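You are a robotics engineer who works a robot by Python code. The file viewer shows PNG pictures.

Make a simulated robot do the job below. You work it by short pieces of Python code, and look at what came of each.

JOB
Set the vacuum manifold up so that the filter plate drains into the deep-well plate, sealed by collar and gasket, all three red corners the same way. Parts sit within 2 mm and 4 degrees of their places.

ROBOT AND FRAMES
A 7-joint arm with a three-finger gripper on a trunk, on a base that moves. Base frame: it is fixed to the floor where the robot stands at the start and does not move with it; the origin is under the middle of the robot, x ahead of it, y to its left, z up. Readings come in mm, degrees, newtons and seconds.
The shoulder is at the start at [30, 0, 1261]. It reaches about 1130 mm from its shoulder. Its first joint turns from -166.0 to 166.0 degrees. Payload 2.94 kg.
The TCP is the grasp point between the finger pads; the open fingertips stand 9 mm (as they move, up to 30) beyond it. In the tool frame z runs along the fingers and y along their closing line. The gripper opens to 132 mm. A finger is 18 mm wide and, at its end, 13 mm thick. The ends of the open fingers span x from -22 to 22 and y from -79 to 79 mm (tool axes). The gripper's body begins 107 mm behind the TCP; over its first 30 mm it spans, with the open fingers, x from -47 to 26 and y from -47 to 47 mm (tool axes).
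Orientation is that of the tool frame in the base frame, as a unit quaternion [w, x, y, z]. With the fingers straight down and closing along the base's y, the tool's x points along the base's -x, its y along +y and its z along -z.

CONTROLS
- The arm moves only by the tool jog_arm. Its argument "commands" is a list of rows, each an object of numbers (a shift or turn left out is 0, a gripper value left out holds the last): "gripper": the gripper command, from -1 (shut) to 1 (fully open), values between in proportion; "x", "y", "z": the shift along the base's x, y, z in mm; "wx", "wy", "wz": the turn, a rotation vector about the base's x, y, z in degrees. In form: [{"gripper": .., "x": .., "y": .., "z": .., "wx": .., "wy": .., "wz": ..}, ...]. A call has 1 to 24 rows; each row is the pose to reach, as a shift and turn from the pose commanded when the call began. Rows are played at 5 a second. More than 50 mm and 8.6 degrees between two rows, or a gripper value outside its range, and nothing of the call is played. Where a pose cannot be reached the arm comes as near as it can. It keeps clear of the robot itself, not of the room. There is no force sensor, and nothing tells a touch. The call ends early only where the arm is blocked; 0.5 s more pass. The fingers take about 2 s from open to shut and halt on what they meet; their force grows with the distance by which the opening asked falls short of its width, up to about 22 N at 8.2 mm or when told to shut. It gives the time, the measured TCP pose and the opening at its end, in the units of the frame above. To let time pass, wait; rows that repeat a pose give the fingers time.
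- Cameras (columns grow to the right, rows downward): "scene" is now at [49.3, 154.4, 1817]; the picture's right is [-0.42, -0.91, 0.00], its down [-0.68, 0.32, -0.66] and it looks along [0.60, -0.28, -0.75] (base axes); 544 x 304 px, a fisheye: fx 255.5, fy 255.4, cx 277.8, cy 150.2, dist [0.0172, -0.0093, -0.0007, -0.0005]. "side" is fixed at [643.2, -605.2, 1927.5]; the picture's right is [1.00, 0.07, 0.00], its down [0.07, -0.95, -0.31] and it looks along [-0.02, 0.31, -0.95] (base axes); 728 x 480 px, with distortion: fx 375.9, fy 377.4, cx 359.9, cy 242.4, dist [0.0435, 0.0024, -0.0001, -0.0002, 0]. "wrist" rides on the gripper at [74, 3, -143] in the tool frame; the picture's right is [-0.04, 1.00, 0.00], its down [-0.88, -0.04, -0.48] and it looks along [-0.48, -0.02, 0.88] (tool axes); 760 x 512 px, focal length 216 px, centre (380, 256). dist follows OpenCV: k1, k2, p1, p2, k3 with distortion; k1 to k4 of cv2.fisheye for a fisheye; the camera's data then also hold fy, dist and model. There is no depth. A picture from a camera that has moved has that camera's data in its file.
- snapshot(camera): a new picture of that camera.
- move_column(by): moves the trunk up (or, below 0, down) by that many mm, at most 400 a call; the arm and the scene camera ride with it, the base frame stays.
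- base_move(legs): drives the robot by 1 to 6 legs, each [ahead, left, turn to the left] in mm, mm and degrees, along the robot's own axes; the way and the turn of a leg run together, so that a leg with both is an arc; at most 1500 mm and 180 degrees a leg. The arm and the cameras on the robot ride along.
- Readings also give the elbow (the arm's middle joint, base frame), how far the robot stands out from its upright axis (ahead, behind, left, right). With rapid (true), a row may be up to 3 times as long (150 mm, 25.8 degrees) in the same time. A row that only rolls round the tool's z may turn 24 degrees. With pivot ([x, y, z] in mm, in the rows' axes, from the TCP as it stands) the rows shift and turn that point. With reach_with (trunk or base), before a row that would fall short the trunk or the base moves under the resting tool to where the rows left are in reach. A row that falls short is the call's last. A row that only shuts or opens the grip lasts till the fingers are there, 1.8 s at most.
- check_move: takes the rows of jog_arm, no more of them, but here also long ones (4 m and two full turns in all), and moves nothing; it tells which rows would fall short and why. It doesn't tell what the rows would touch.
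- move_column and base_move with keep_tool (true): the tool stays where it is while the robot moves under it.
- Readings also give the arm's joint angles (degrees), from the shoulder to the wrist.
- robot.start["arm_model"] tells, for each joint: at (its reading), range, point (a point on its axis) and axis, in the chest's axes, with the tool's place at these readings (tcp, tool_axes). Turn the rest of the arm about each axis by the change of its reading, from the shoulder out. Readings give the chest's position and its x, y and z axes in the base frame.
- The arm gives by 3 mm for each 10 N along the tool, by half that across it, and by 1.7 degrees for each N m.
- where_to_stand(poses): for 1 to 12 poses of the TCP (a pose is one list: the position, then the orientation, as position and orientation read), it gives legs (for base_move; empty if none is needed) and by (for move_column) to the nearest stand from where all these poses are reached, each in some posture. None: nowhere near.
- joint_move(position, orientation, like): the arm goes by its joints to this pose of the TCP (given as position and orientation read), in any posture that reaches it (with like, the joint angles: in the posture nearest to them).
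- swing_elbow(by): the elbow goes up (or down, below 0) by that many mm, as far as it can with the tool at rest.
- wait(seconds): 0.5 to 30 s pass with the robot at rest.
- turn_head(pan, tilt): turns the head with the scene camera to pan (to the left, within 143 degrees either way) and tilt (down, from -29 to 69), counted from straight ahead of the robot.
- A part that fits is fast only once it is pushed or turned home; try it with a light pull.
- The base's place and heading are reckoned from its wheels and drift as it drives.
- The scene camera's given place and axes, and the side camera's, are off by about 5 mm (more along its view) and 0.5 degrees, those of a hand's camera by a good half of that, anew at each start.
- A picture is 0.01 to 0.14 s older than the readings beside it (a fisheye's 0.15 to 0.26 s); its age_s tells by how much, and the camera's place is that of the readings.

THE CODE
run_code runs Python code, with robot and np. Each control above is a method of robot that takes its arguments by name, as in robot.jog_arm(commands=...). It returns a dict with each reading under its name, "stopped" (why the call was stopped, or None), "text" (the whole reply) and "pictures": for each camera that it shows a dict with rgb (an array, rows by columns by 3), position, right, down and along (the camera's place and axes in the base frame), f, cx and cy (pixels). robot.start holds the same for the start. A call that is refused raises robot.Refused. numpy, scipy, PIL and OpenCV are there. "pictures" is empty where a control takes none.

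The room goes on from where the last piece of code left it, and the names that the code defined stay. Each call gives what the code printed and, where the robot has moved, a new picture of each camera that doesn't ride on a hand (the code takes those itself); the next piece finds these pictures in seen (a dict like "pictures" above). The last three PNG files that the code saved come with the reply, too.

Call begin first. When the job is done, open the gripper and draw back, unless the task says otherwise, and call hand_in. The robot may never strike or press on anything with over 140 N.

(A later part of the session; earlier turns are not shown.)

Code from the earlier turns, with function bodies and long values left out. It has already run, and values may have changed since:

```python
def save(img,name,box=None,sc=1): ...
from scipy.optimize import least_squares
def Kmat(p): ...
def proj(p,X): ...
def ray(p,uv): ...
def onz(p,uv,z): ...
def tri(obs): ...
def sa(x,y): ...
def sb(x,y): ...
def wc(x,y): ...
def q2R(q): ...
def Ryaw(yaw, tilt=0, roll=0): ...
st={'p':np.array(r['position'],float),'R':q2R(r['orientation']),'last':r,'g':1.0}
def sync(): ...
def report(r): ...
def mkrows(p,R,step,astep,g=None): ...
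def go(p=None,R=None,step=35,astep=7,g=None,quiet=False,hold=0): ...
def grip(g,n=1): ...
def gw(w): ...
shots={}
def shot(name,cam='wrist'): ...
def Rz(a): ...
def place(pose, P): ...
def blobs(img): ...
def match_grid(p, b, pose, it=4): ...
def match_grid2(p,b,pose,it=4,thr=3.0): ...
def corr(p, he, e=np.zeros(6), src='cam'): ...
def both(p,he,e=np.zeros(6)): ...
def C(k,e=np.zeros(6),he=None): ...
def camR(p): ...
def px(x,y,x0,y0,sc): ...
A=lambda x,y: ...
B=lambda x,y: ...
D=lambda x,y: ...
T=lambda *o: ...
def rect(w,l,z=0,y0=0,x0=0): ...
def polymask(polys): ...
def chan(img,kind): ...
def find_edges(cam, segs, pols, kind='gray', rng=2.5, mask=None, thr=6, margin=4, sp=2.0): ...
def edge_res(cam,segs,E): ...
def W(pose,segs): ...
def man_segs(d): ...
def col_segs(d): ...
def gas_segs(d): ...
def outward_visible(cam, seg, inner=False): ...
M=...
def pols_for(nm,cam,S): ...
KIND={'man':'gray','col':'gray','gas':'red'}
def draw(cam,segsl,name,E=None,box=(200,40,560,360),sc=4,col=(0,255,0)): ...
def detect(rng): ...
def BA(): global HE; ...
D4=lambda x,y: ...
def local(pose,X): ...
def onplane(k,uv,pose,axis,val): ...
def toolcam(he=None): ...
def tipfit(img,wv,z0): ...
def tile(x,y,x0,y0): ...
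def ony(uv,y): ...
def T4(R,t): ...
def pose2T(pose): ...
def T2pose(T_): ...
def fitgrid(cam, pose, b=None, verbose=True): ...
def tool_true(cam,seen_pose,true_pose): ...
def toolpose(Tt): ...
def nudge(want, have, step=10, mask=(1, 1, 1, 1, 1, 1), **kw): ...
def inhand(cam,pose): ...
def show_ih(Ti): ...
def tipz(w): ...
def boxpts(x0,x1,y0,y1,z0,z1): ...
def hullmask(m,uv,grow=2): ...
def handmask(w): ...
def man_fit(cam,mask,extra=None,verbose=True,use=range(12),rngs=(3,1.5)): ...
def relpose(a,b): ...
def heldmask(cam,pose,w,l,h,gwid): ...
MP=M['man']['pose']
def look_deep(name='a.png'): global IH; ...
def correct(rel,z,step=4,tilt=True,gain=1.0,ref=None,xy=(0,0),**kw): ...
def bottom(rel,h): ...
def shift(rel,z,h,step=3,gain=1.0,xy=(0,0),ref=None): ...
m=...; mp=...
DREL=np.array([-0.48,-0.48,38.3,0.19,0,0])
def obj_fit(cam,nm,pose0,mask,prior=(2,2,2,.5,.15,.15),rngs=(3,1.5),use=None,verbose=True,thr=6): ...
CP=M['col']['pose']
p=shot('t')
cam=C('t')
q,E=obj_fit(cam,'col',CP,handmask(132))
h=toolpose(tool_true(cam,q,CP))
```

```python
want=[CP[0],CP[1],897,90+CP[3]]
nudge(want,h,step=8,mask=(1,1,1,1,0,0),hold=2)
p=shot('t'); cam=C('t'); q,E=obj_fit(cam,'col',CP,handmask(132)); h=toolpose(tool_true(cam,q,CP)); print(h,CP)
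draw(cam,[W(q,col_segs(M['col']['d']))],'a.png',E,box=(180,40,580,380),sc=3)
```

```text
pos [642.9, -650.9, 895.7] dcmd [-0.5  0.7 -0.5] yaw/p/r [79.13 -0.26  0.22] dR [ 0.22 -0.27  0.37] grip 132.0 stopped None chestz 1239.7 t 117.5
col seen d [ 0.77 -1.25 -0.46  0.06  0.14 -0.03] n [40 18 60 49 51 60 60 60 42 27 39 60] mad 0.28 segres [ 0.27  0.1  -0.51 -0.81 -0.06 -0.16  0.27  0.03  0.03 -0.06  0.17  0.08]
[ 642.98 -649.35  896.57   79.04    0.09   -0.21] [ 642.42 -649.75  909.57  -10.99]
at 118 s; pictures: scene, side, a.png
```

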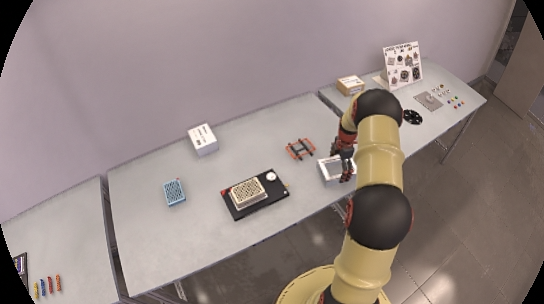

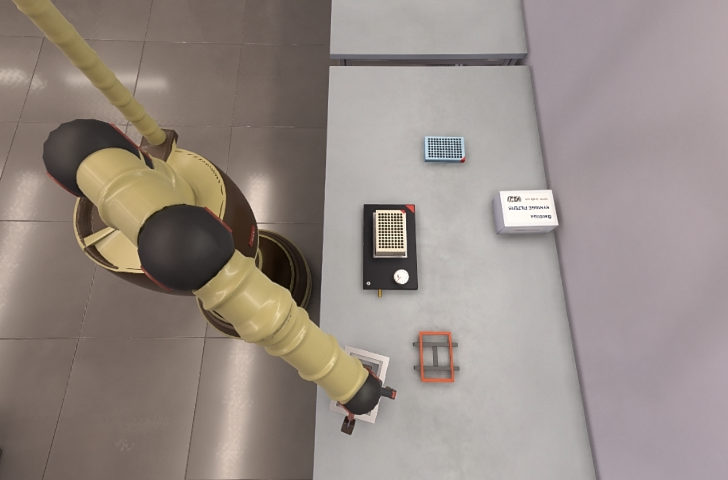

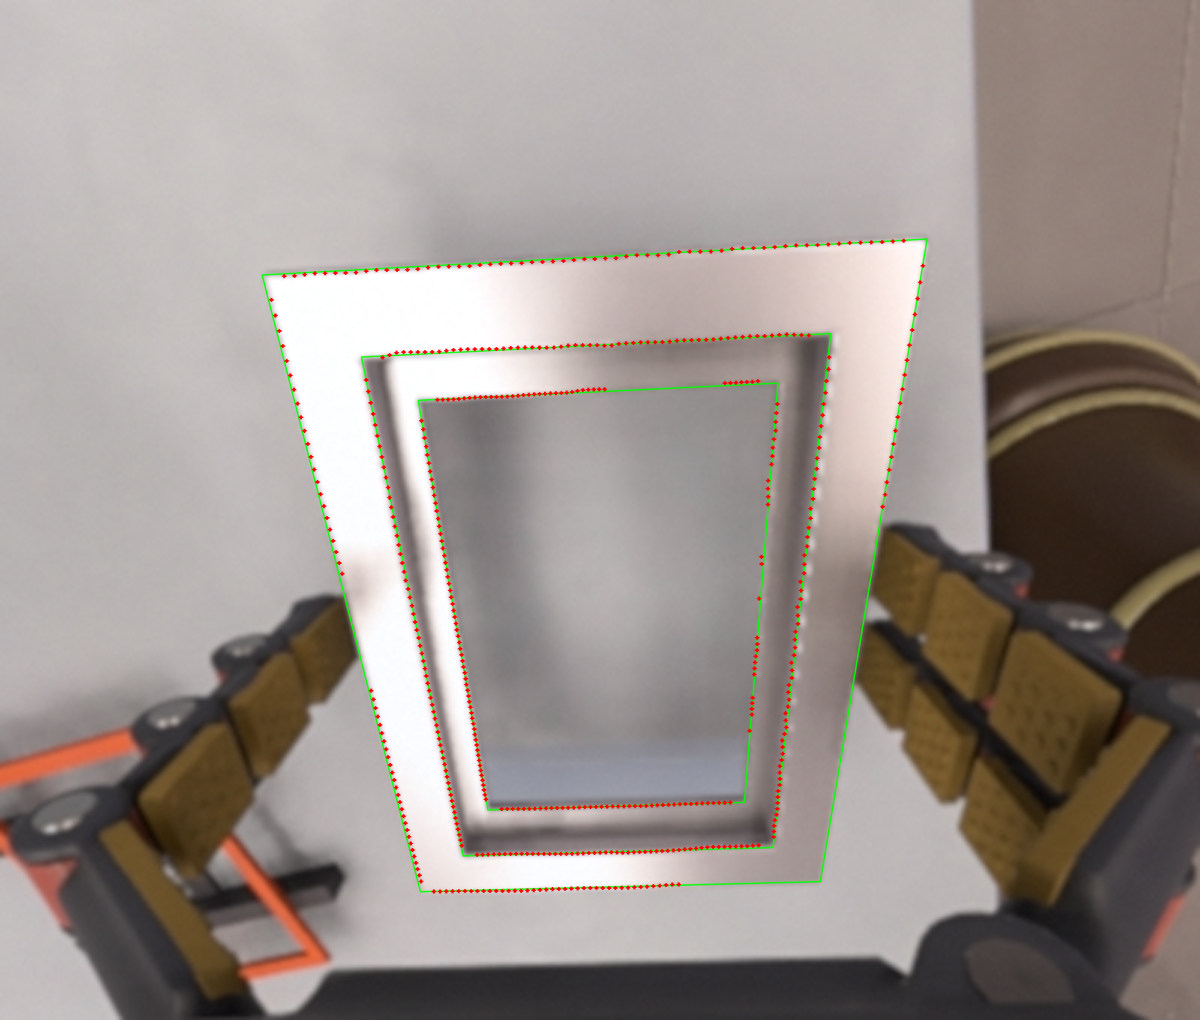

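```python
go(st['p']+[-0.4,-0.2,0],hold=1)
grip(gw(122)); grip(-1); st['last']=robot.wait(seconds=0.5)
p=shot('t'); cam=C('t'); q,E=obj_fit(cam,'col',CP,handmask(p['gw']),prior=(2,2,2,.5,.5,.5)); IH=inhand(cam,q); show_ih(IH); IH0=IH.copy()
go(st['p']+[0,0,22],step=5,hold=2)
p=shot('t'); cam=C('t'); q,E=obj_fit(cam,'col',T2pose(T4(cam['Rt'],cam['t'])@IH),handmask(p['gw']),prior=(2,2,2,.5,.5,.5)); IH=inhand(cam,q); show_ih(IH); print(q)
draw(cam,[W(q,col_segs(M['col']['d']))],'a.png',E,box=(180,40,580,380),sc=3)
```

```text
pos [642.7, -651.1, 895.4] dcmd [-0.3  0.7 -0.8] yaw/p/r [79.13 -0.26  0.22] dR [ 0.22 -0.27  0.37] grip 132.0 stopped None chestz 1239.7 t 118.0
pos [642.2, -650.9, 896.2] dcmd [-0.8  0.9 -0. ] yaw/p/r [79.13 -0.19  0.31] dR [ 0.31 -0.19  0.37] grip 122.0 stopped None chestz 1239.7 t 118.8
pos [642.4, -650.9, 896.6] dcmd [-0.6  0.9  0.4] yaw/p/r [79.13  0.2   0.43] dR [0.43 0.2  0.37] grip 117.9 stopped None chestz 1239.7 t 120.2
col seen d [ 0.01 -0.81 -0.58 -0.02  0.28  0.1 ] n [39 17 60 44 51 60 58 60 42 33 37 60] mad 0.33 segres [ 0.46  0.23 -0.28 -0.48 -0.13 -0.2   0.19  0.05  0.05 -0.15  0.1   0.07]
in hand (tool yaw 90 frame) [-0.03 -0.13 12.62 -0.04 -0.14 -0.05]
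pos [641.7, -650.5, 918.7] dcmd [-1.3  1.3  0.5] yaw/p/r [79.04 -0.43  0.2 ] dR [ 0.2  -0.43  0.28] grip 117.9 stopped None chestz 1239.7 t 122.2
col seen d [ 0.09 -0.08  0.08 -0.06 -0.05 -0.12] n [39 17 60 44 51 58 60 60 42  0 32 60] mad 0.32 segres [ 0.19  0.17 -0.69 -0.94 -0.11 -0.13  0.28 -0.05  0.01  0.04  0.23]
in hand (tool yaw 90 frame) [ 0.07 -0.19 12.7  -0.1  -0.16 -0.18]
[ 641.97 -649.44  931.11  -11.01    0.06   -0.55]
at 122 s; pictures: scene, side, a.png
```

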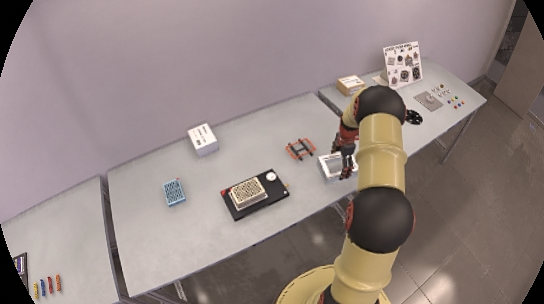

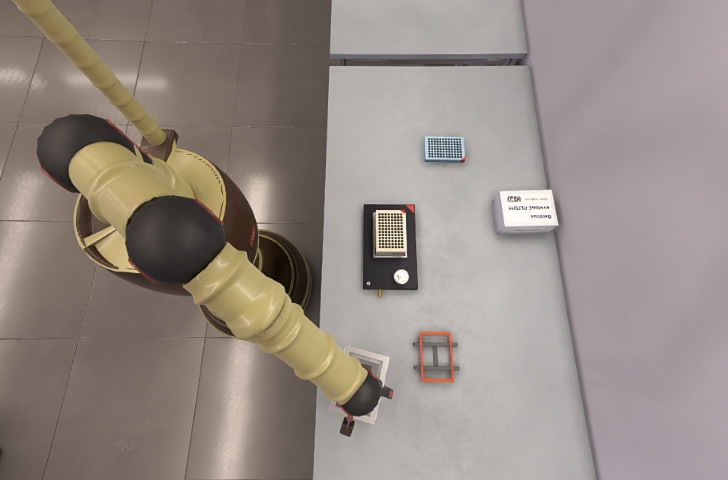

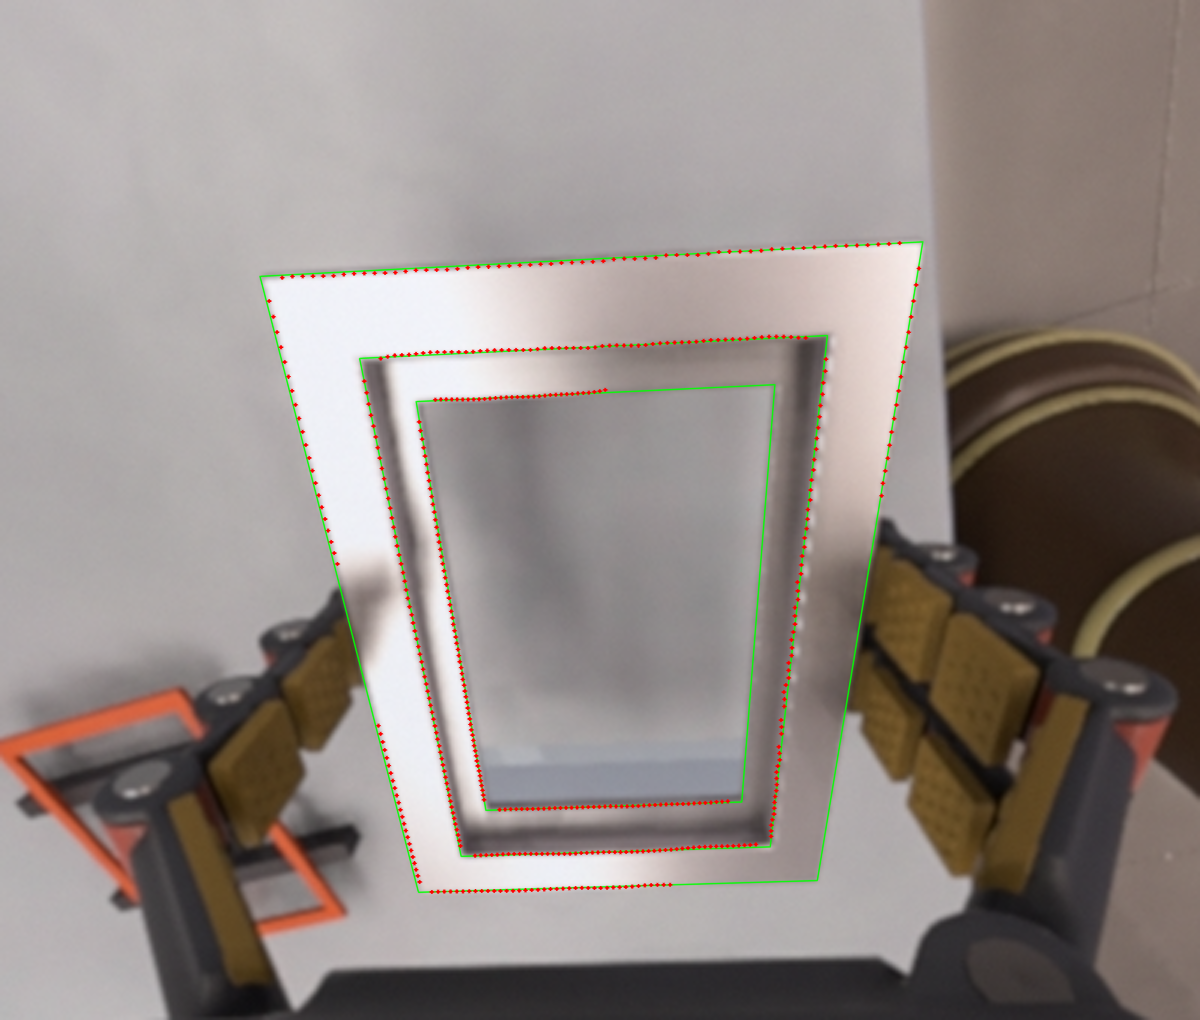

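```python
go([st['p'][0],st['p'][1],995],step=15)
go([MP[0],MP[1]-0.5,995],Ryaw(90+MP[3]-0.35),step=22)
go([MP[0],MP[1]-0.5,972],step=8,hold=2)
def colmask(cam,q,gwid):
    return heldmask(cam,q,118.5,160,58.5,gwid)
def look_col(name='a.png',held=True,q0=None):
    global IH
    p=shot('t'); cam=C('t')
    q0=T2pose(T4(cam['Rt'],cam['t'])@IH) if held else q0
    q,E=obj_fit(cam,'col',q0,handmask(p['gw']),prior=(1,1,1,.3,.3,.3) if held else (2,2,2,.5,.1,.1),use=range(8),rngs=(2,1.5))
    if held: IH=inhand(cam,q); show_ih(IH)
    mp,E2=man_fit(cam,colmask(cam,q,p['gw'])); rel=relpose(mp,q)
    dq=fitgrid(cam,T2pose(pose2T(mp)@pose2T(DREL))); mp2=T2pose(pose2T(dq)@np.linalg.inv(pose2T(DREL))); rel2=relpose(mp2,q)
    print('by base',rel,'bottom',bottom(rel,58.5)[:2]); print('by grid',rel2,'bottom',bottom(rel2,58.5)[:2])
    draw(cam,[W(mp2,man_segs(M['man']['d'])),W(q,col_segs(M['col']['d']))],name,np.r_[E,E2],box=(160,0,600,380),sc=3)
    return rel,rel2
rel,rel2=look_col()
```

```text
pos [641.5, -651.3, 995.9] dcmd [-1.5  0.5  0.9] yaw/p/r [79.04 -0.43  0.2 ] dR [ 0.2  -0.43  0.28] grip 117.9 stopped None chestz 1239.7 t 123.9
pos [698.0, -234.8, 995.9] dcmd [-1.2  3.3  0.9] yaw/p/r [93.81 -0.31  0.33] dR [ 0.33 -0.31  0.14] grip 117.9 stopped None chestz 1240.9 t 128.3
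pos [698.0, -236.3, 971.0] dcmd [-1.2  1.8 -1. ] yaw/p/r [93.81 -0.23  0.25] dR [ 0.25 -0.24  0.14] grip 117.9 stopped None chestz 1240.9 t 130.3
col seen d [-0.11 -0.25 -0.27  0.01 -0.05  0.09] n [22 17 60 45 51 48 60 60  0  0  0  0] mad 0.37 segres [ 0.7   0.06  0.18 -0.61 -0.09 -0.13 -0.03  0.2 ]
in hand (tool yaw 90 frame) [-0.05 -0.43 12.42 -0.09 -0.2  -0.09]
man seen d [ 0.45  0.57 -0.18 -0.24  0.01 -0.02] n [ 0  0  0  0  0  0  0  0  0 16 60 16] mad 0.09 segres [-0.03  0.    0.01]
grid n 88 rms 0.069 [ 699.25 -237.81  913.87    4.      0.08   -0.03]
by base [ -0.68   0.19 107.24  -0.05  -0.04  -0.35] bottom [-0.32  0.15]
by grid [ -0.73   0.57 107.71  -0.08  -0.1   -0.34] bottom [-0.38  0.47]
at 130 s; pictures: scene, side, a.png
```

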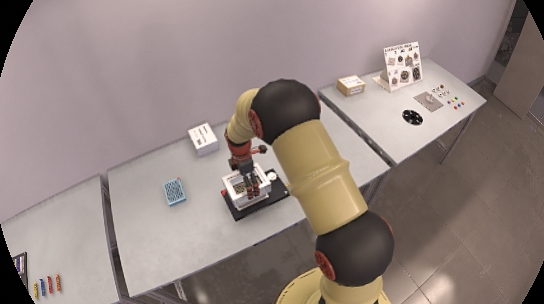

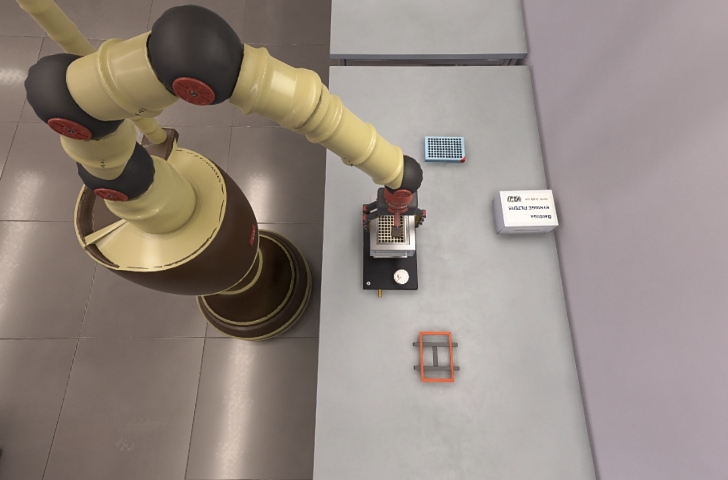

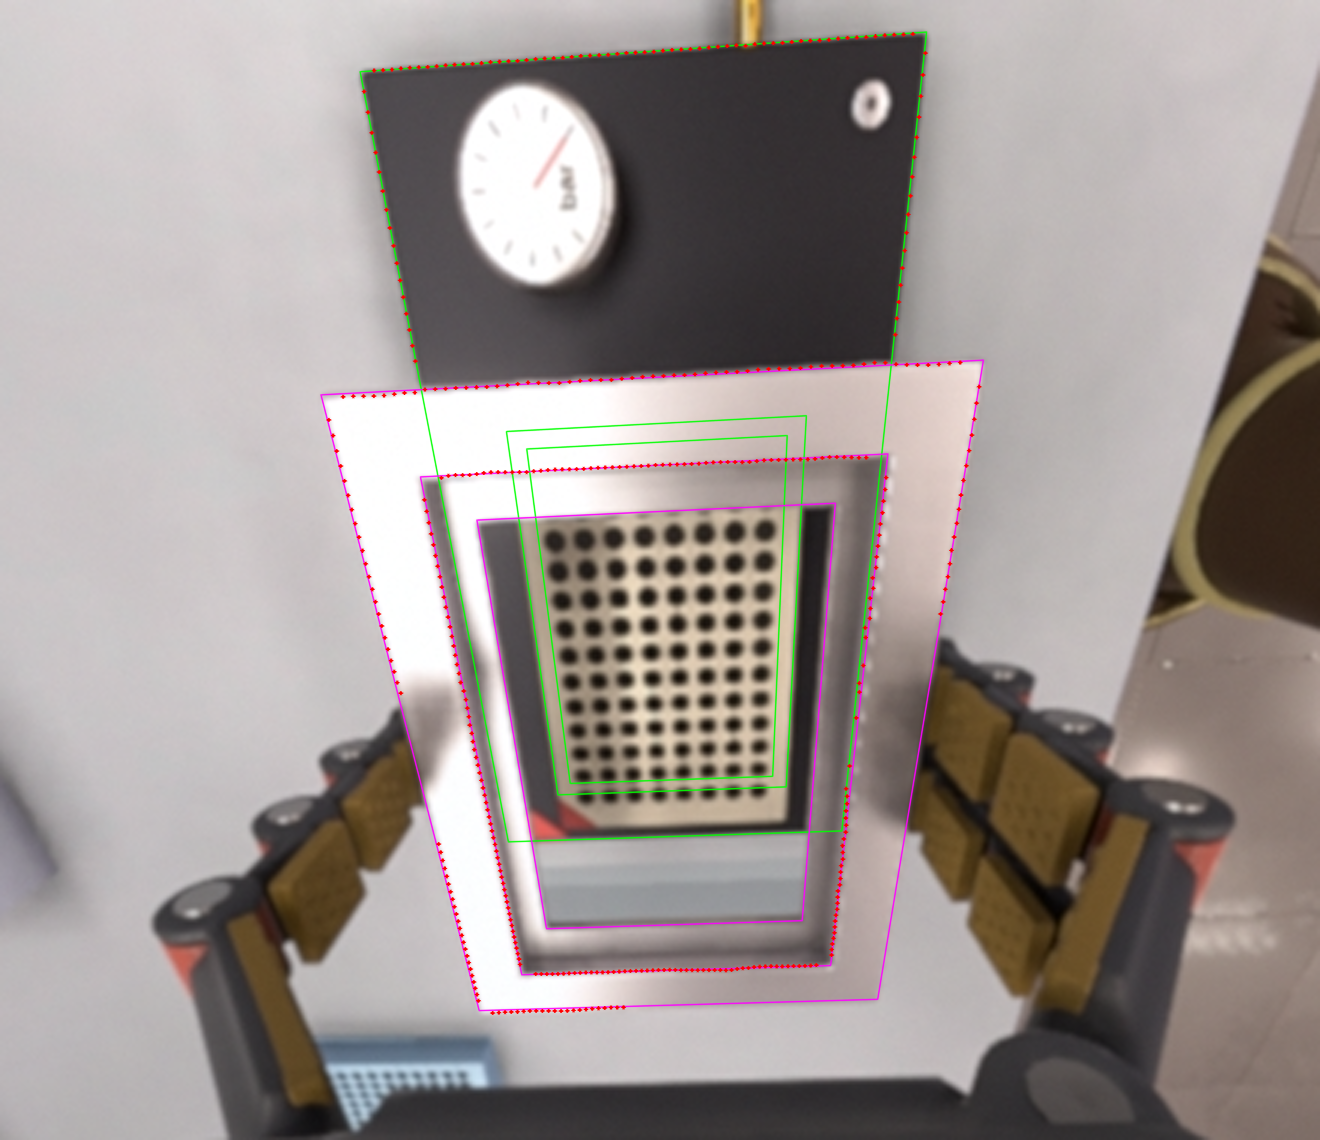

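```python
shift((rel+rel2)/2,62,58.5,step=6,gain=0.7)
rel,rel2=look_col()
```

```text
pos [697.6, -237.8, 927.3] dcmd [-1.8  0.5  0.8] yaw/p/r [93.81 -0.23  0.25] dR [ 0.25 -0.24  0.14] grip 117.9 stopped None chestz 1240.9 t 132.6
col seen d [ 0.   -0.04  0.1   0.05 -0.05  0.08] n [22 19 60 45 51 45 60 60  0  0  0  0] mad 0.35 segres [ 0.69  0.06  0.08 -0.59 -0.08 -0.12 -0.04  0.17]
in hand (tool yaw 90 frame) [-0.05 -0.47 12.52 -0.04 -0.25 -0.  ]
man seen d [-0.95 -0.06  0.57 -0.12 -0.02  0.  ] n [ 0  0  0  0  0  0  0  0  0 14  0 16] mad 0.08 segres [0.06 0.04]
grid n 88 rms 0.096 [ 698.02 -238.79  915.06    4.05   -0.01   -0.1 ]
by base [ 0.12 -0.31 62.94 -0.07 -0.04 -0.27] bottom [ 0.39 -0.36]
by grid [-0.02  0.37 62.96 -0.03 -0.05 -0.16] bottom [0.14 0.32]
at 133 s; pictures: scene, side, a.png
```

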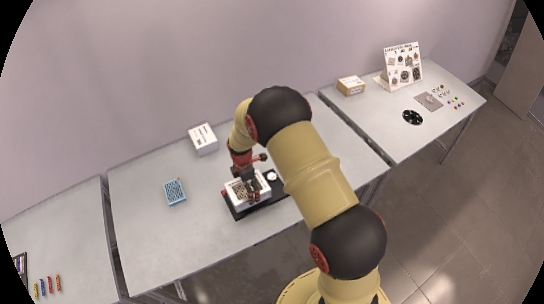

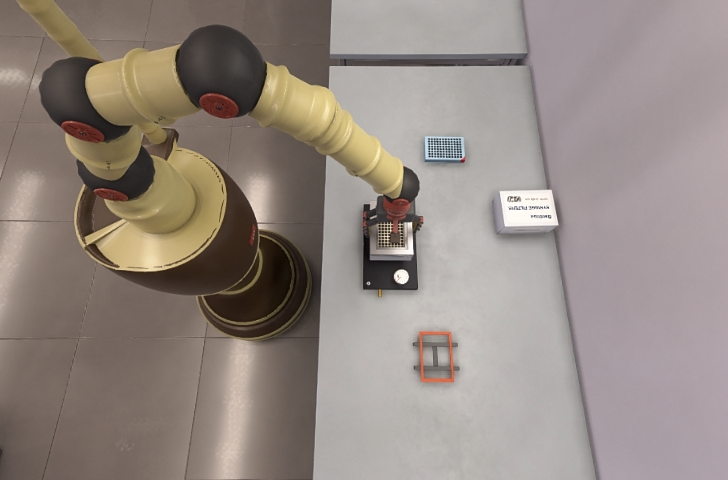

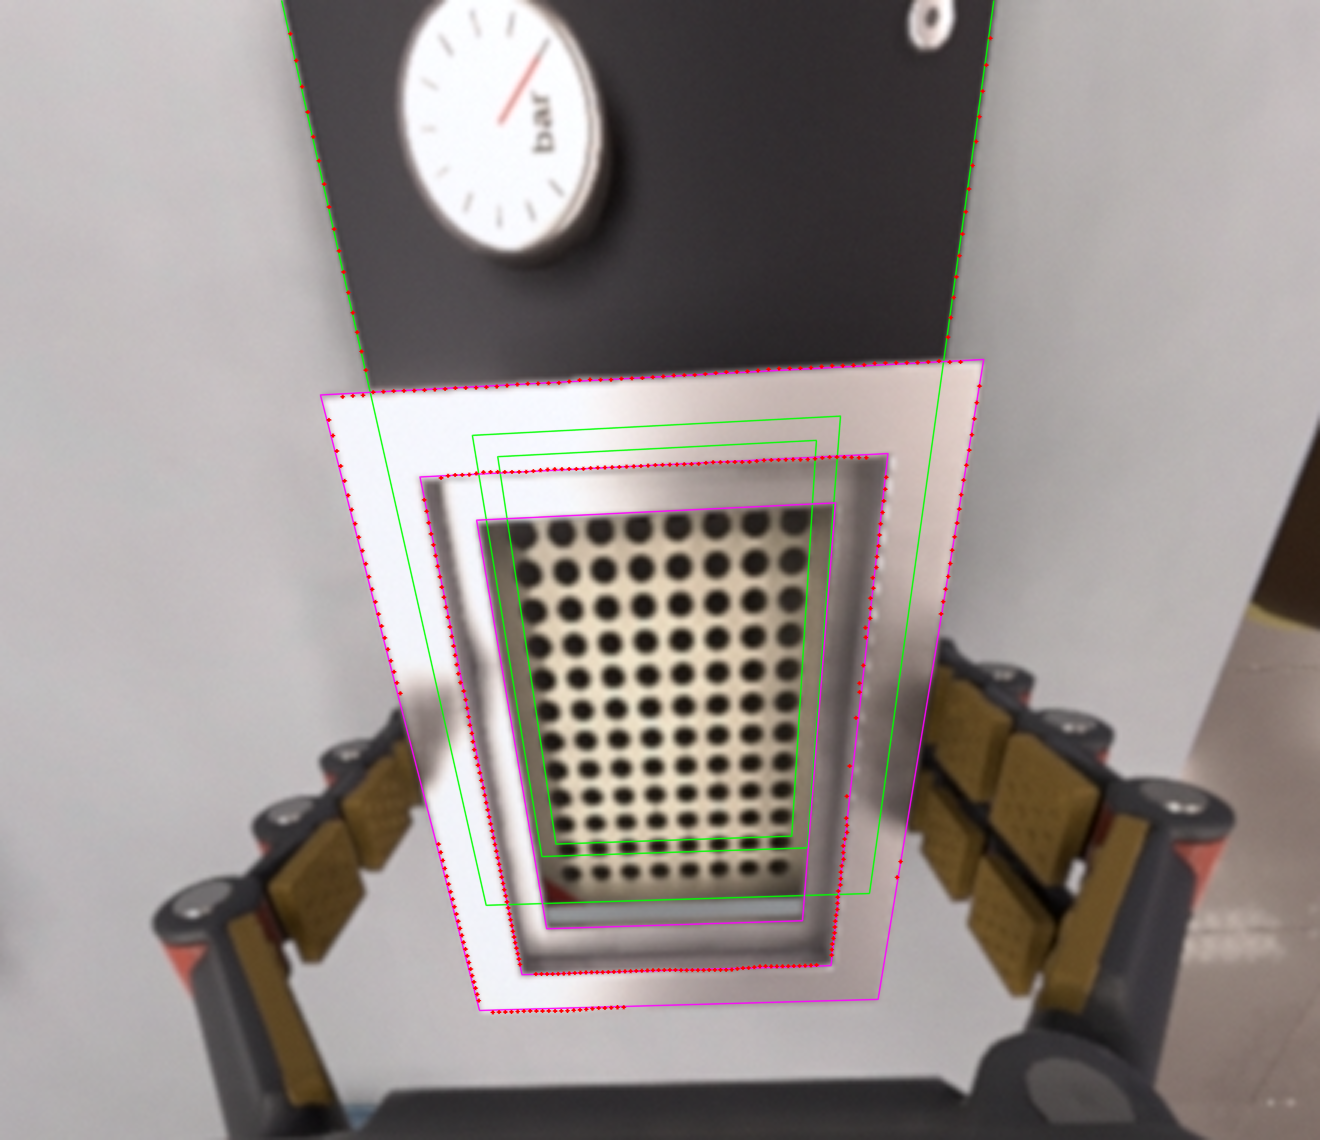

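```python
go(st['p']+[-0.1,-0.1,-7.3],step=1.5,hold=2); rel,rel2=look_col()
if rel2[2]<57:
    go(st['p']+[0,0,-(rel2[2]-51.5)],step=1.5,hold=2); rel,rel2=look_col()
```

```text
pos [698.8, -237.3, 918.4] dcmd [-0.5  1.1 -0.8] yaw/p/r [93.81 -0.16  0.17] dR [ 0.17 -0.16  0.14] grip 117.9 stopped None chestz 1240.9 t 134.1
col seen d [ 0.    0.    0.01  0.01 -0.04  0.05] n [22 20 60 45 51 47 60 60  0  0  0  0] mad 0.3 segres [ 0.74  0.03  0.06 -0.55 -0.1  -0.08 -0.03  0.14]
in hand (tool yaw 90 frame) [-0.05 -0.47 12.53 -0.03 -0.28  0.05]
man seen d [-0.15 -0.01 -0.03 -0.07  0.    0.  ] n [ 0  0  0  0  0  0  0  0  0 13  0 15] mad 0.12 segres [-0.   -0.02]
grid n 83 rms 0.088 [ 699.01 -238.63  914.2     4.01    0.06    0.05]
by base [ 0.17 -0.13 54.73 -0.08 -0.16 -0.12] bottom [ 0.29 -0.29]
by grid [-0.24  0.46 55.01  0.04 -0.22 -0.17] bottom [-0.07  0.24]
pos [699.2, -238.2, 917.0] dcmd [-0.1  0.2  1.3] yaw/p/r [93.97  0.01  0.32] dR [0.32 0.01 0.3 ] grip 117.9 stopped None chestz 1241.0 t 135.2
col seen d [-0.02  0.02 -0.01  0.02 -0.04  0.02] n [22 20 60 45 51 48 57 60  0  0  0  0] mad 0.29 segres [ 0.87 -0.01  0.16 -0.34 -0.08 -0.09 -0.19  0.15]
in hand (tool yaw 90 frame) [-0.07 -0.44 12.52 -0.01 -0.32  0.07]
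man seen d [ 0.15  0.01  0.15 -0.03 -0.   -0.  ] n [ 0  0  0  0  0  0  0  0  0 13  0 15] mad 0.09 segres [0.01 0.02]
grid n 83 rms 0.074 [ 699.21 -237.58  914.35    4.09    0.13    0.06]
by base [-0.    0.75 52.45 -0.01 -0.02  0.09] bottom [-0.09  0.73]
by grid [-0.37  0.33 52.75  0.08 -0.15  0.04] bottom [-0.42  0.17]
at 135 s; pictures: scene, side, a.png
```

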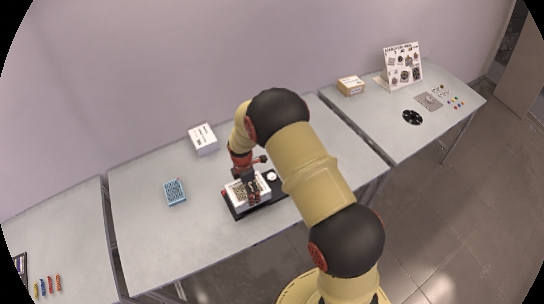

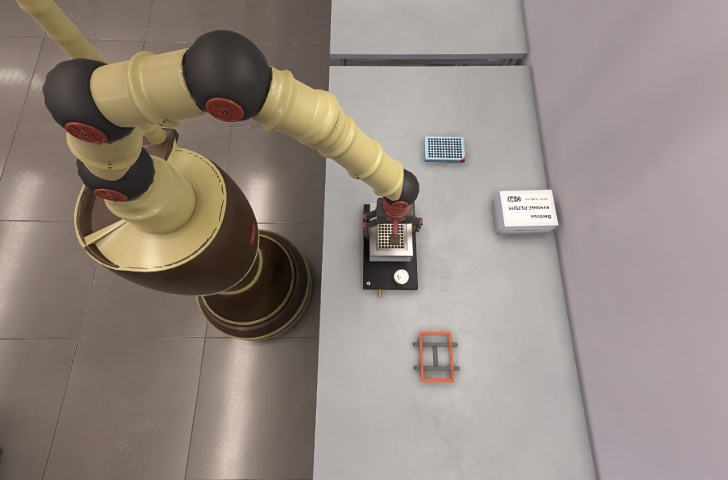

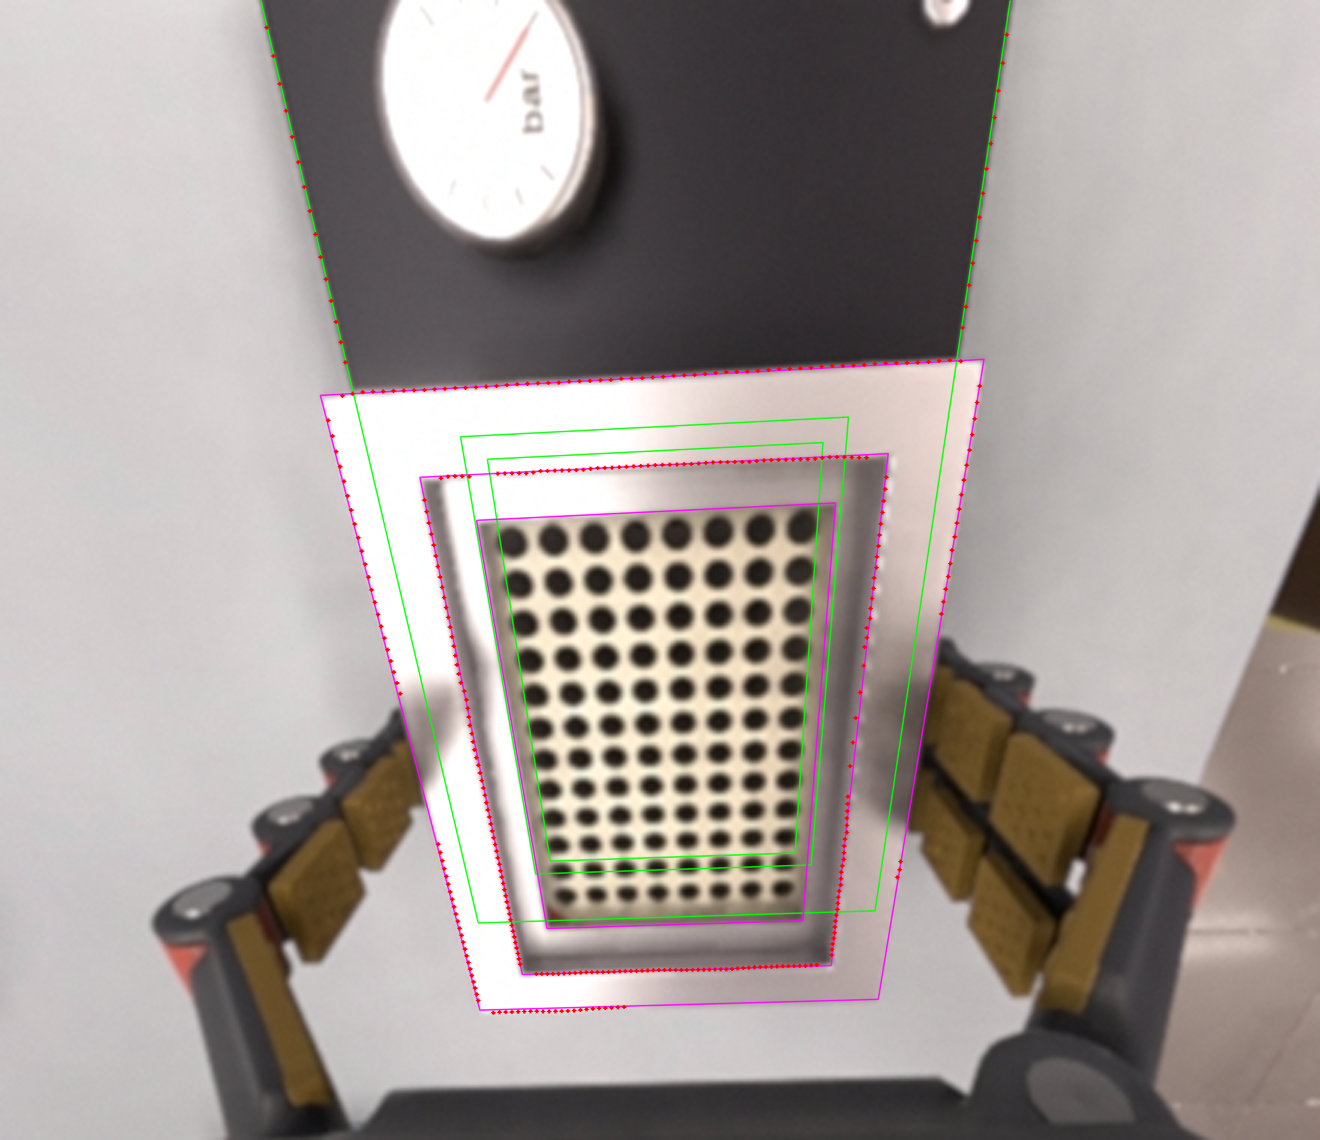

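```python
grip(gw(122)); grip(1); 
go(st['p']+[0,0,50],step=10,hold=1)
CQ=np.r_[MP[0],MP[1],MP[2]+52.6,MP[3]]
rel,rel2=look_col('a.png',False,CQ); shots['k0']=shots['t']
go([MP[0]-45,MP[1],985],Ryaw(4,-20)); rel,rel2=look_col('b.png',False,CQ); shots['k1']=shots['t']
save(shots['k1']['rgb'],'b.png',(240,110,520,340),5)
go([MP[0],MP[1],975],Ryaw(-86)); rel,rel2=look_col('c.png',False,CQ); shots['k2']=shots['t']
```

```text
pos [699.1, -237.3, 916.5] dcmd [-0.2  1.1  0.8] yaw/p/r [93.89 -0.08  0.08] dR [ 0.08 -0.08  0.22] grip 121.5 stopped None chestz 1241.0 t 136.3
pos [699.4, -236.9, 916.3] dcmd [0.1 1.5 0.6] yaw/p/r [93.89 -0.08  0.08] dR [ 0.08 -0.08  0.22] grip 131.6 stopped None chestz 1241.0 t 137.4
pos [698.8, -236.0, 965.9] dcmd [-0.5  2.4  0.2] yaw/p/r [93.89 -0.08  0.08] dR [ 0.08 -0.08  0.22] grip 131.6 stopped None chestz 1240.9 t 139.0
col seen d [-0.63  0.85  0.83 -0.09  0.04  0.03] n [25 53 60 57 41 60 56 60  0  0  0  0] mad 0.33 segres [ 0.48  0.18  0.03 -0.46 -0.03 -0.29  0.01  0.25]
man seen d [-0.18  1.24  0.39 -0.17 -0.01 -0.01] n [ 0  0  0  0  0  0  0  0  0 17 60 17] mad 0.1 segres [ 0.06 -0.01  0.09]
grid n 84 rms 0.104 [ 698.69 -237.26  915.33    4.06    0.13    0.09]
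by base [-0.46 -0.37 53.04  0.08  0.05  0.04] bottom [-0.5  -0.32]
by grid [-0.6   0.11 52.61  0.06 -0.09 -0.05] bottom [-0.56  0.01]
pos [653.0, -236.2, 985.8] dcmd [-1.2  1.4  0.8] yaw/p/r [  4.53 -20.01   1.27] dR [-0.28 -0.07  0.26] grip 131.6 stopped None chestz 1240.4 t 142.3
col seen d [-0.55  0.65 -0.11 -0.18 -0.02  0.14] n [30  0 29  0 30 60 30 52  0  0  0  0] mad 0.42 segres [ 0.13  1.04  0.03 -0.26 -0.05 -0.58]
man seen d [-0.15  0.26 -0.05 -0.01  0.01  0.01] n [ 0  0  0  0  0  0  0  0 13  0 43  1] mad 0.09 segres [ 0.01 -0.03 -0.27]
grid n 75 rms 0.13 [ 698.42 -238.12  914.71    4.05    0.12    0.25]
by base [-0.38  0.43 52.54 -0.17 -0.01  0.14] bottom [-0.52  0.41]
by grid [-0.25  0.74 52.29 -0.03 -0.14 -0.1 ] bottom [-0.15  0.6 ]
pos [698.3, -236.1, 975.0] dcmd [-0.9  1.5  0. ] yaw/p/r [-85.54   0.32  -0.17] dR [-0.17  0.32  0.46] grip 131.6 stopped None chestz 1240.8 t 145.6
col seen d [-1.21  1.58  0.73 -0.01  0.01  0.04] n [60 60 39 60 54 60 40 60  0  0  0  0] mad 0.32 segres [ 0.21  0.17  1.2  -0.27 -0.15 -0.24 -0.08  0.22]
man seen d [-0.51  0.12 -0.01 -0.04  0.02 -0.02] n [ 0  0  0  0  0  0  0  0 60  8 39  8] mad 0.11 segres [ 0.01 -0.   -0.02 -0.32]
grid n 84 rms 0.09 [ 698.13 -237.51  915.4     4.1     0.4     0.12]
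by base [-0.58  1.52 53.34  0.03 -0.01  0.06] bottom [-0.64  1.51]
by grid [-0.56  1.16 52.44  0.1  -0.39 -0.05] bottom [-0.5   0.76]
at 146 s; pictures: scene, side, a.png, b.png, c.png
```

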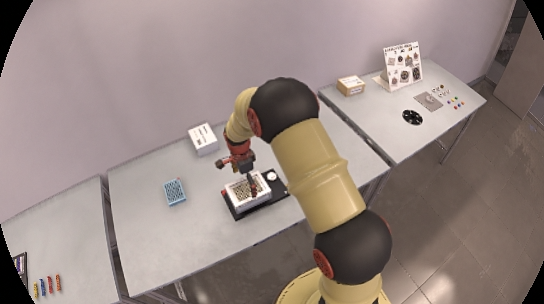

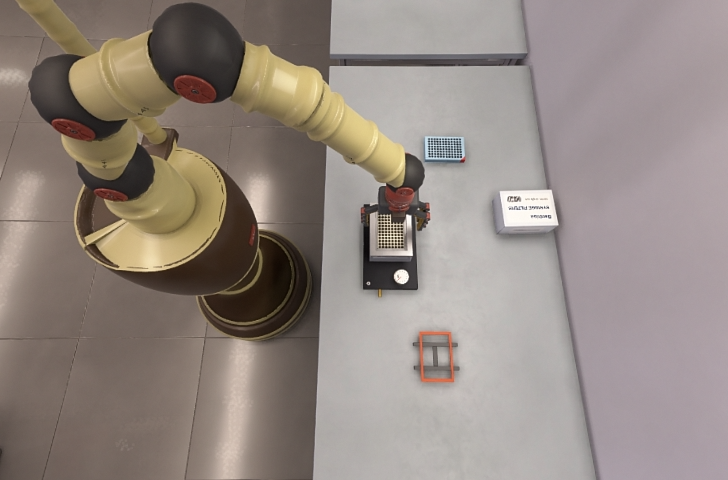

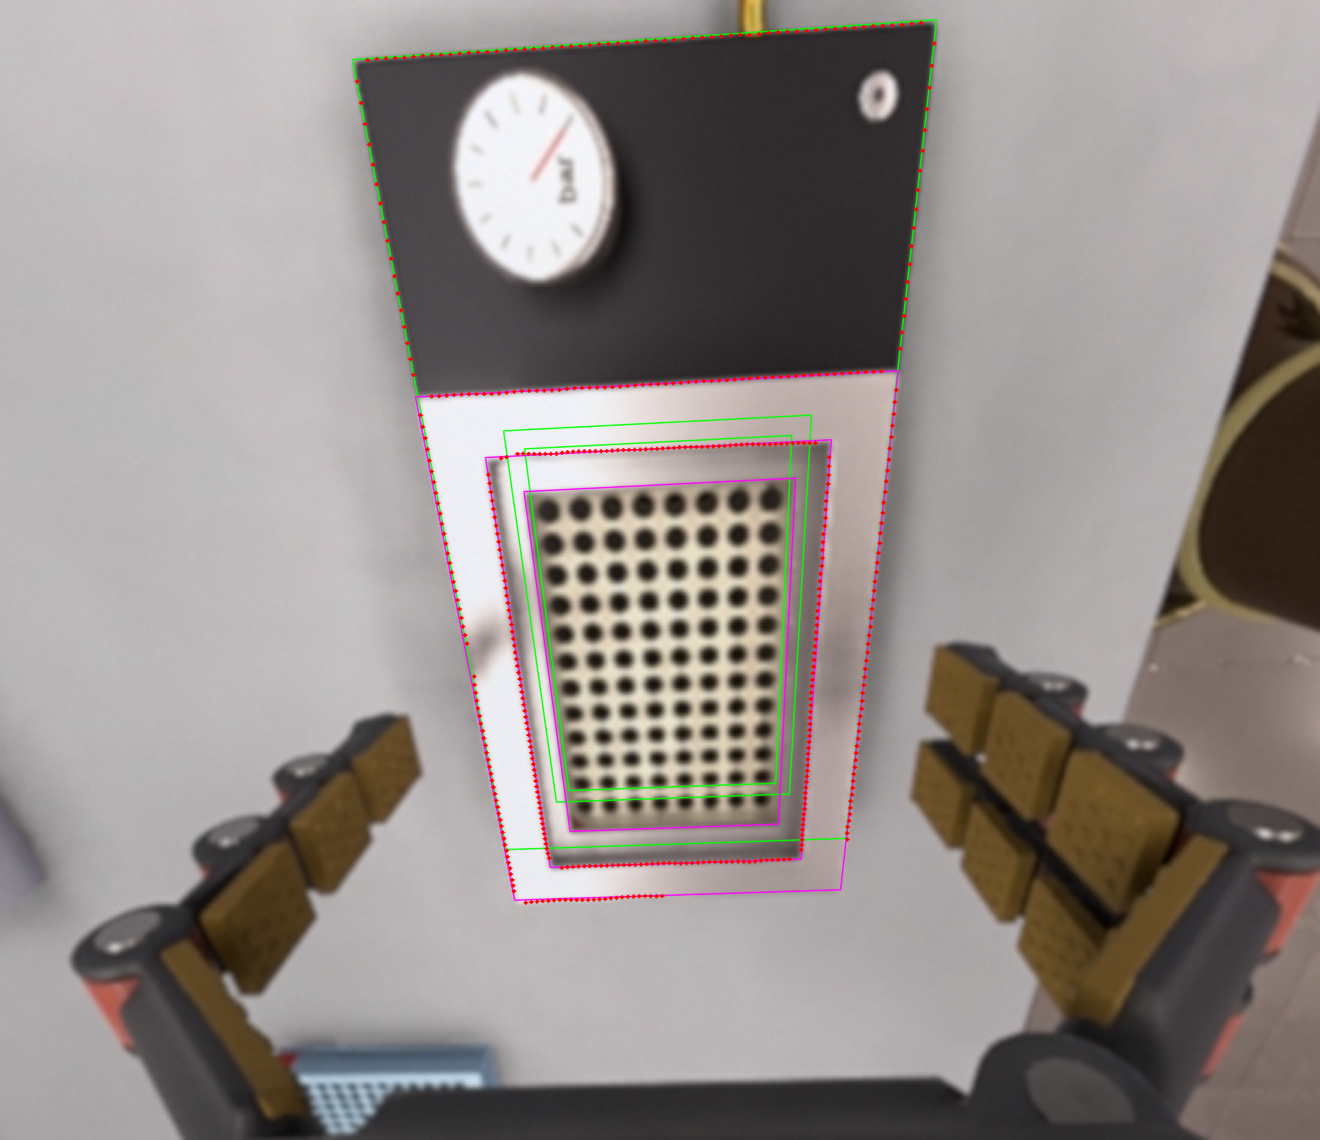

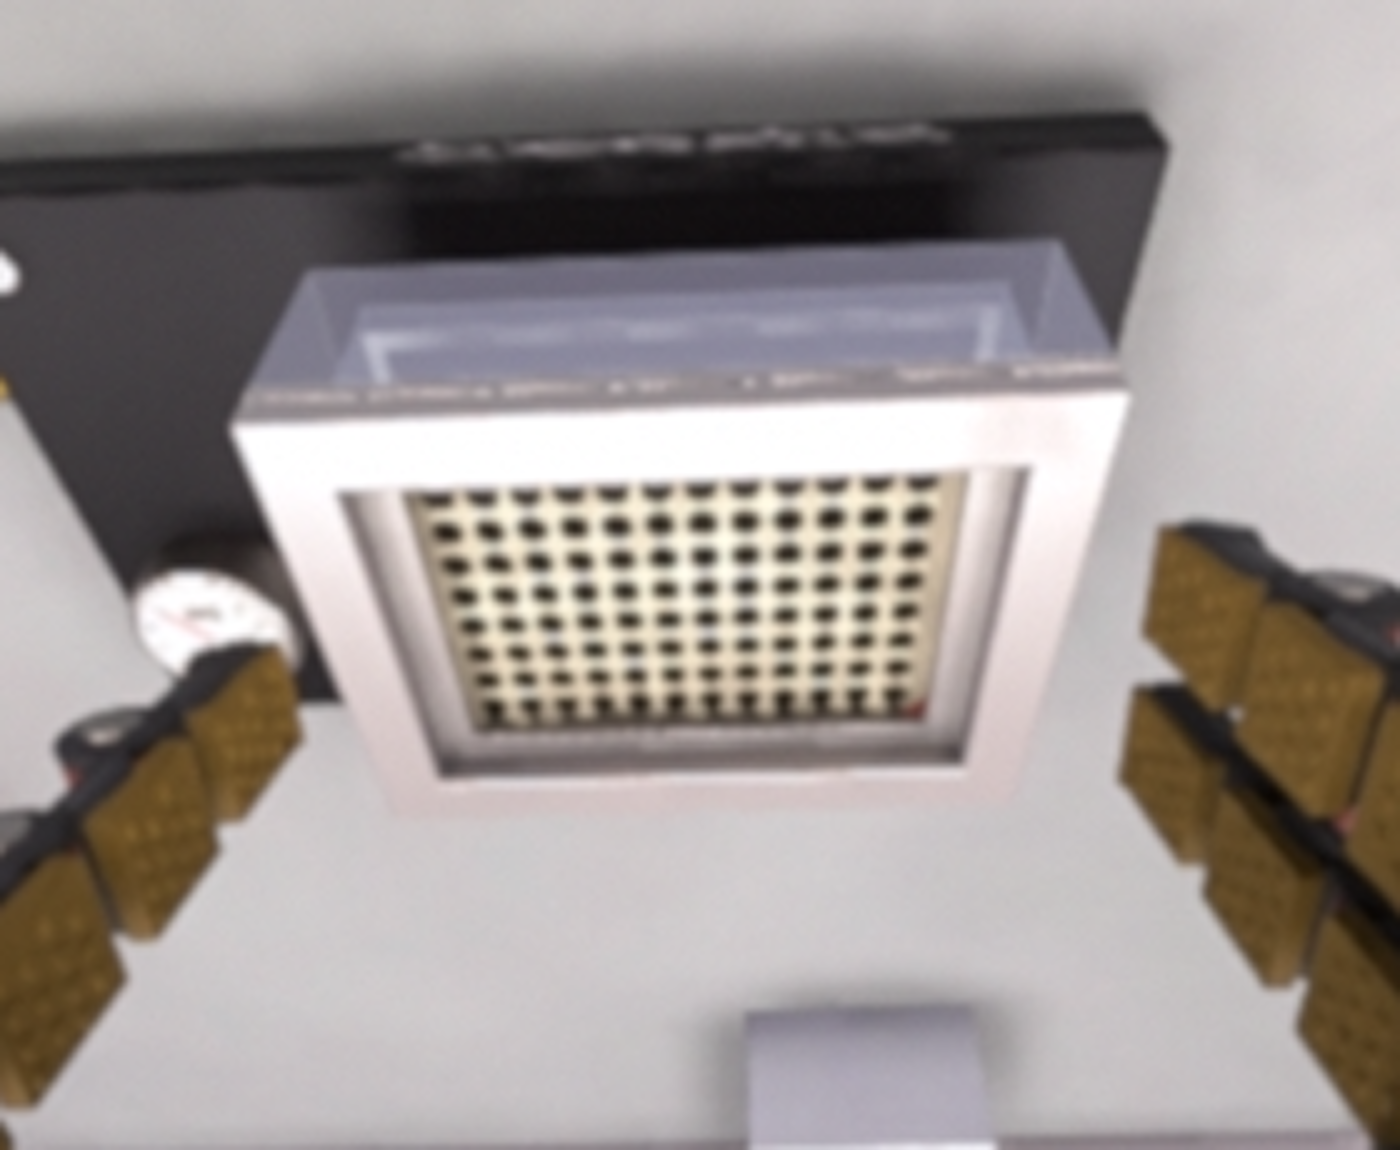

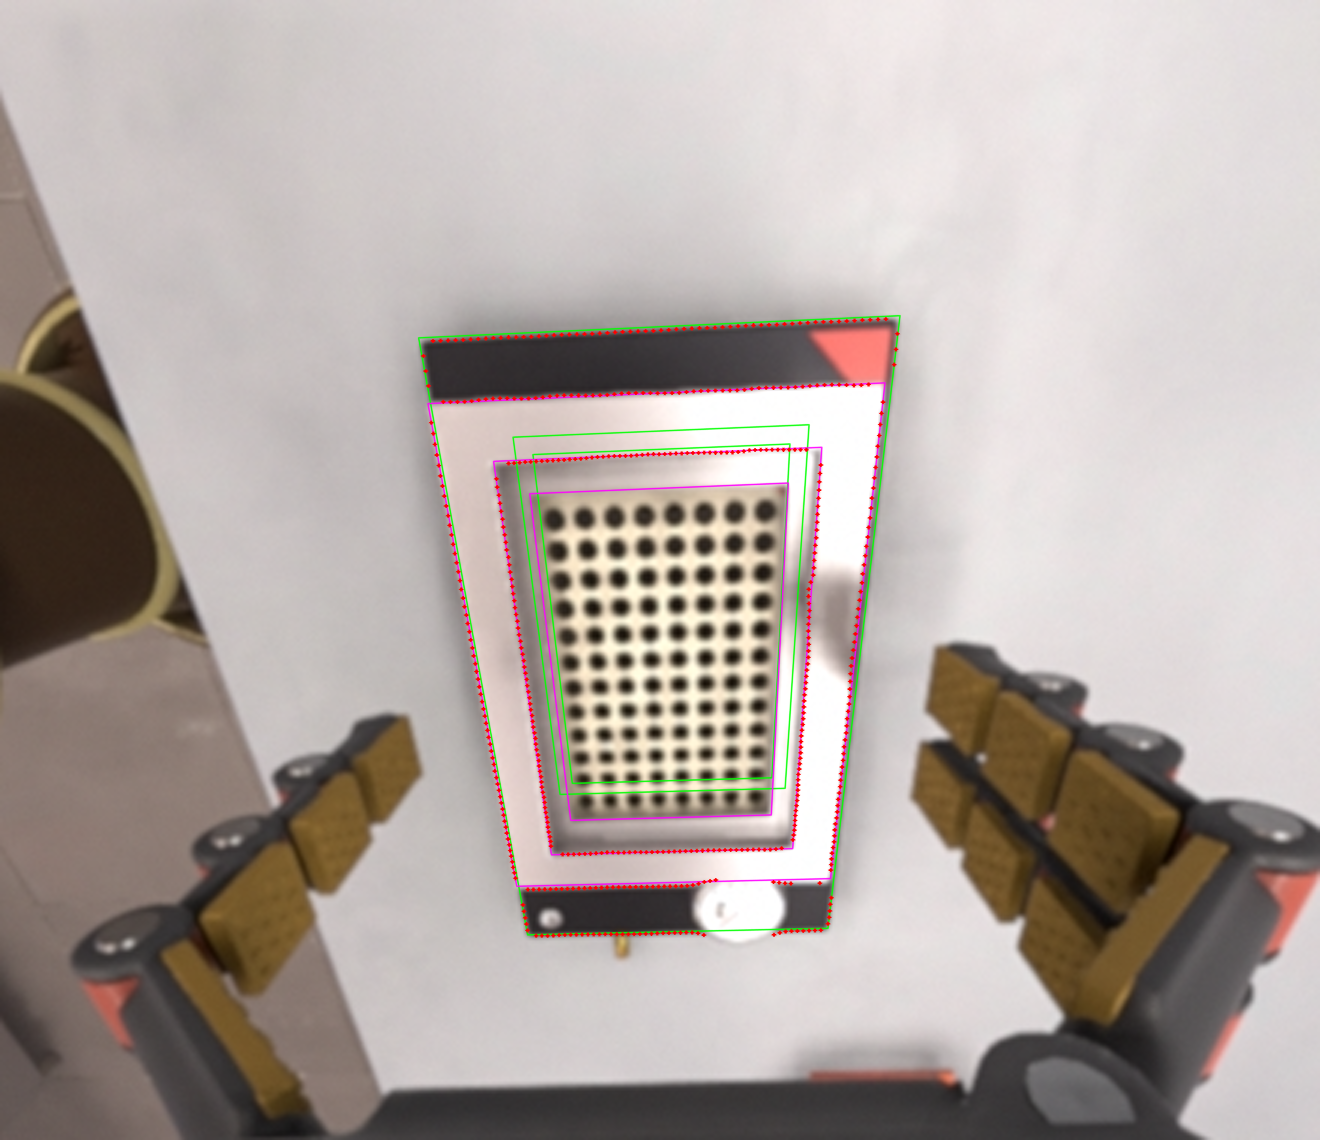

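```python
CREL=np.array([-0.5,0.55,52.6,0.05,0,0])
GP=M['gas']['pose']
go([760,-400,1010],Ryaw(0))
go([GP[0],GP[1],960],Ryaw(90+GP[3]-0.3),g=gw(100))
go([GP[0],GP[1],905],step=12,hold=2)
def look_gas(name='a.png',pose=None,prior=(2,2,2,.5,.15,.15),box=(260,100,500,330),sc=5):
    p=shot('t'); cam=C('t'); q,E=obj_fit(cam,'gas',GP if pose is None else pose,handmask(p['gw']),prior=prior,thr=15)
    draw(cam,[W(q,gas_segs(M['gas']['d']))],name,None,box=box,sc=sc); return cam,q
cam,q=look_gas(); h=toolpose(tool_true(cam,q,GP)); print(h,GP)
```

```text
pos [758.8, -399.0, 1009.0] dcmd [-1.2  1.  -1. ] yaw/p/r [ 0.23  0.11 -0.46] dR [-0.46  0.11  0.23] grip 131.6 stopped None chestz 1239.8 t 149.5
pos [841.9, -567.0, 959.4] dcmd [-0.6  1.3 -0.6] yaw/p/r [94.05  0.02  0.65] dR [0.65 0.02 0.49] grip 99.4 stopped None chestz 1239.8 t 152.7
pos [841.6, -567.8, 906.0] dcmd [-0.9  0.5  1. ] yaw/p/r [93.89 -0.15  0.49] dR [ 0.49 -0.15  0.33] grip 99.4 stopped None chestz 1239.9 t 155.1
gas seen d [ 1.37 -0.3   1.44 -0.03  0.02 -0.01] n [40 60  0 60  0  0 47  0] mad 0.17 segres [ 0.04 -0.1  -0.1   0.04]
[ 841.29 -566.51  904.82   93.84    0.52   -0.09] [ 842.46 -568.26  867.78    3.86]
at 155 s; pictures: scene, side, a.png
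```

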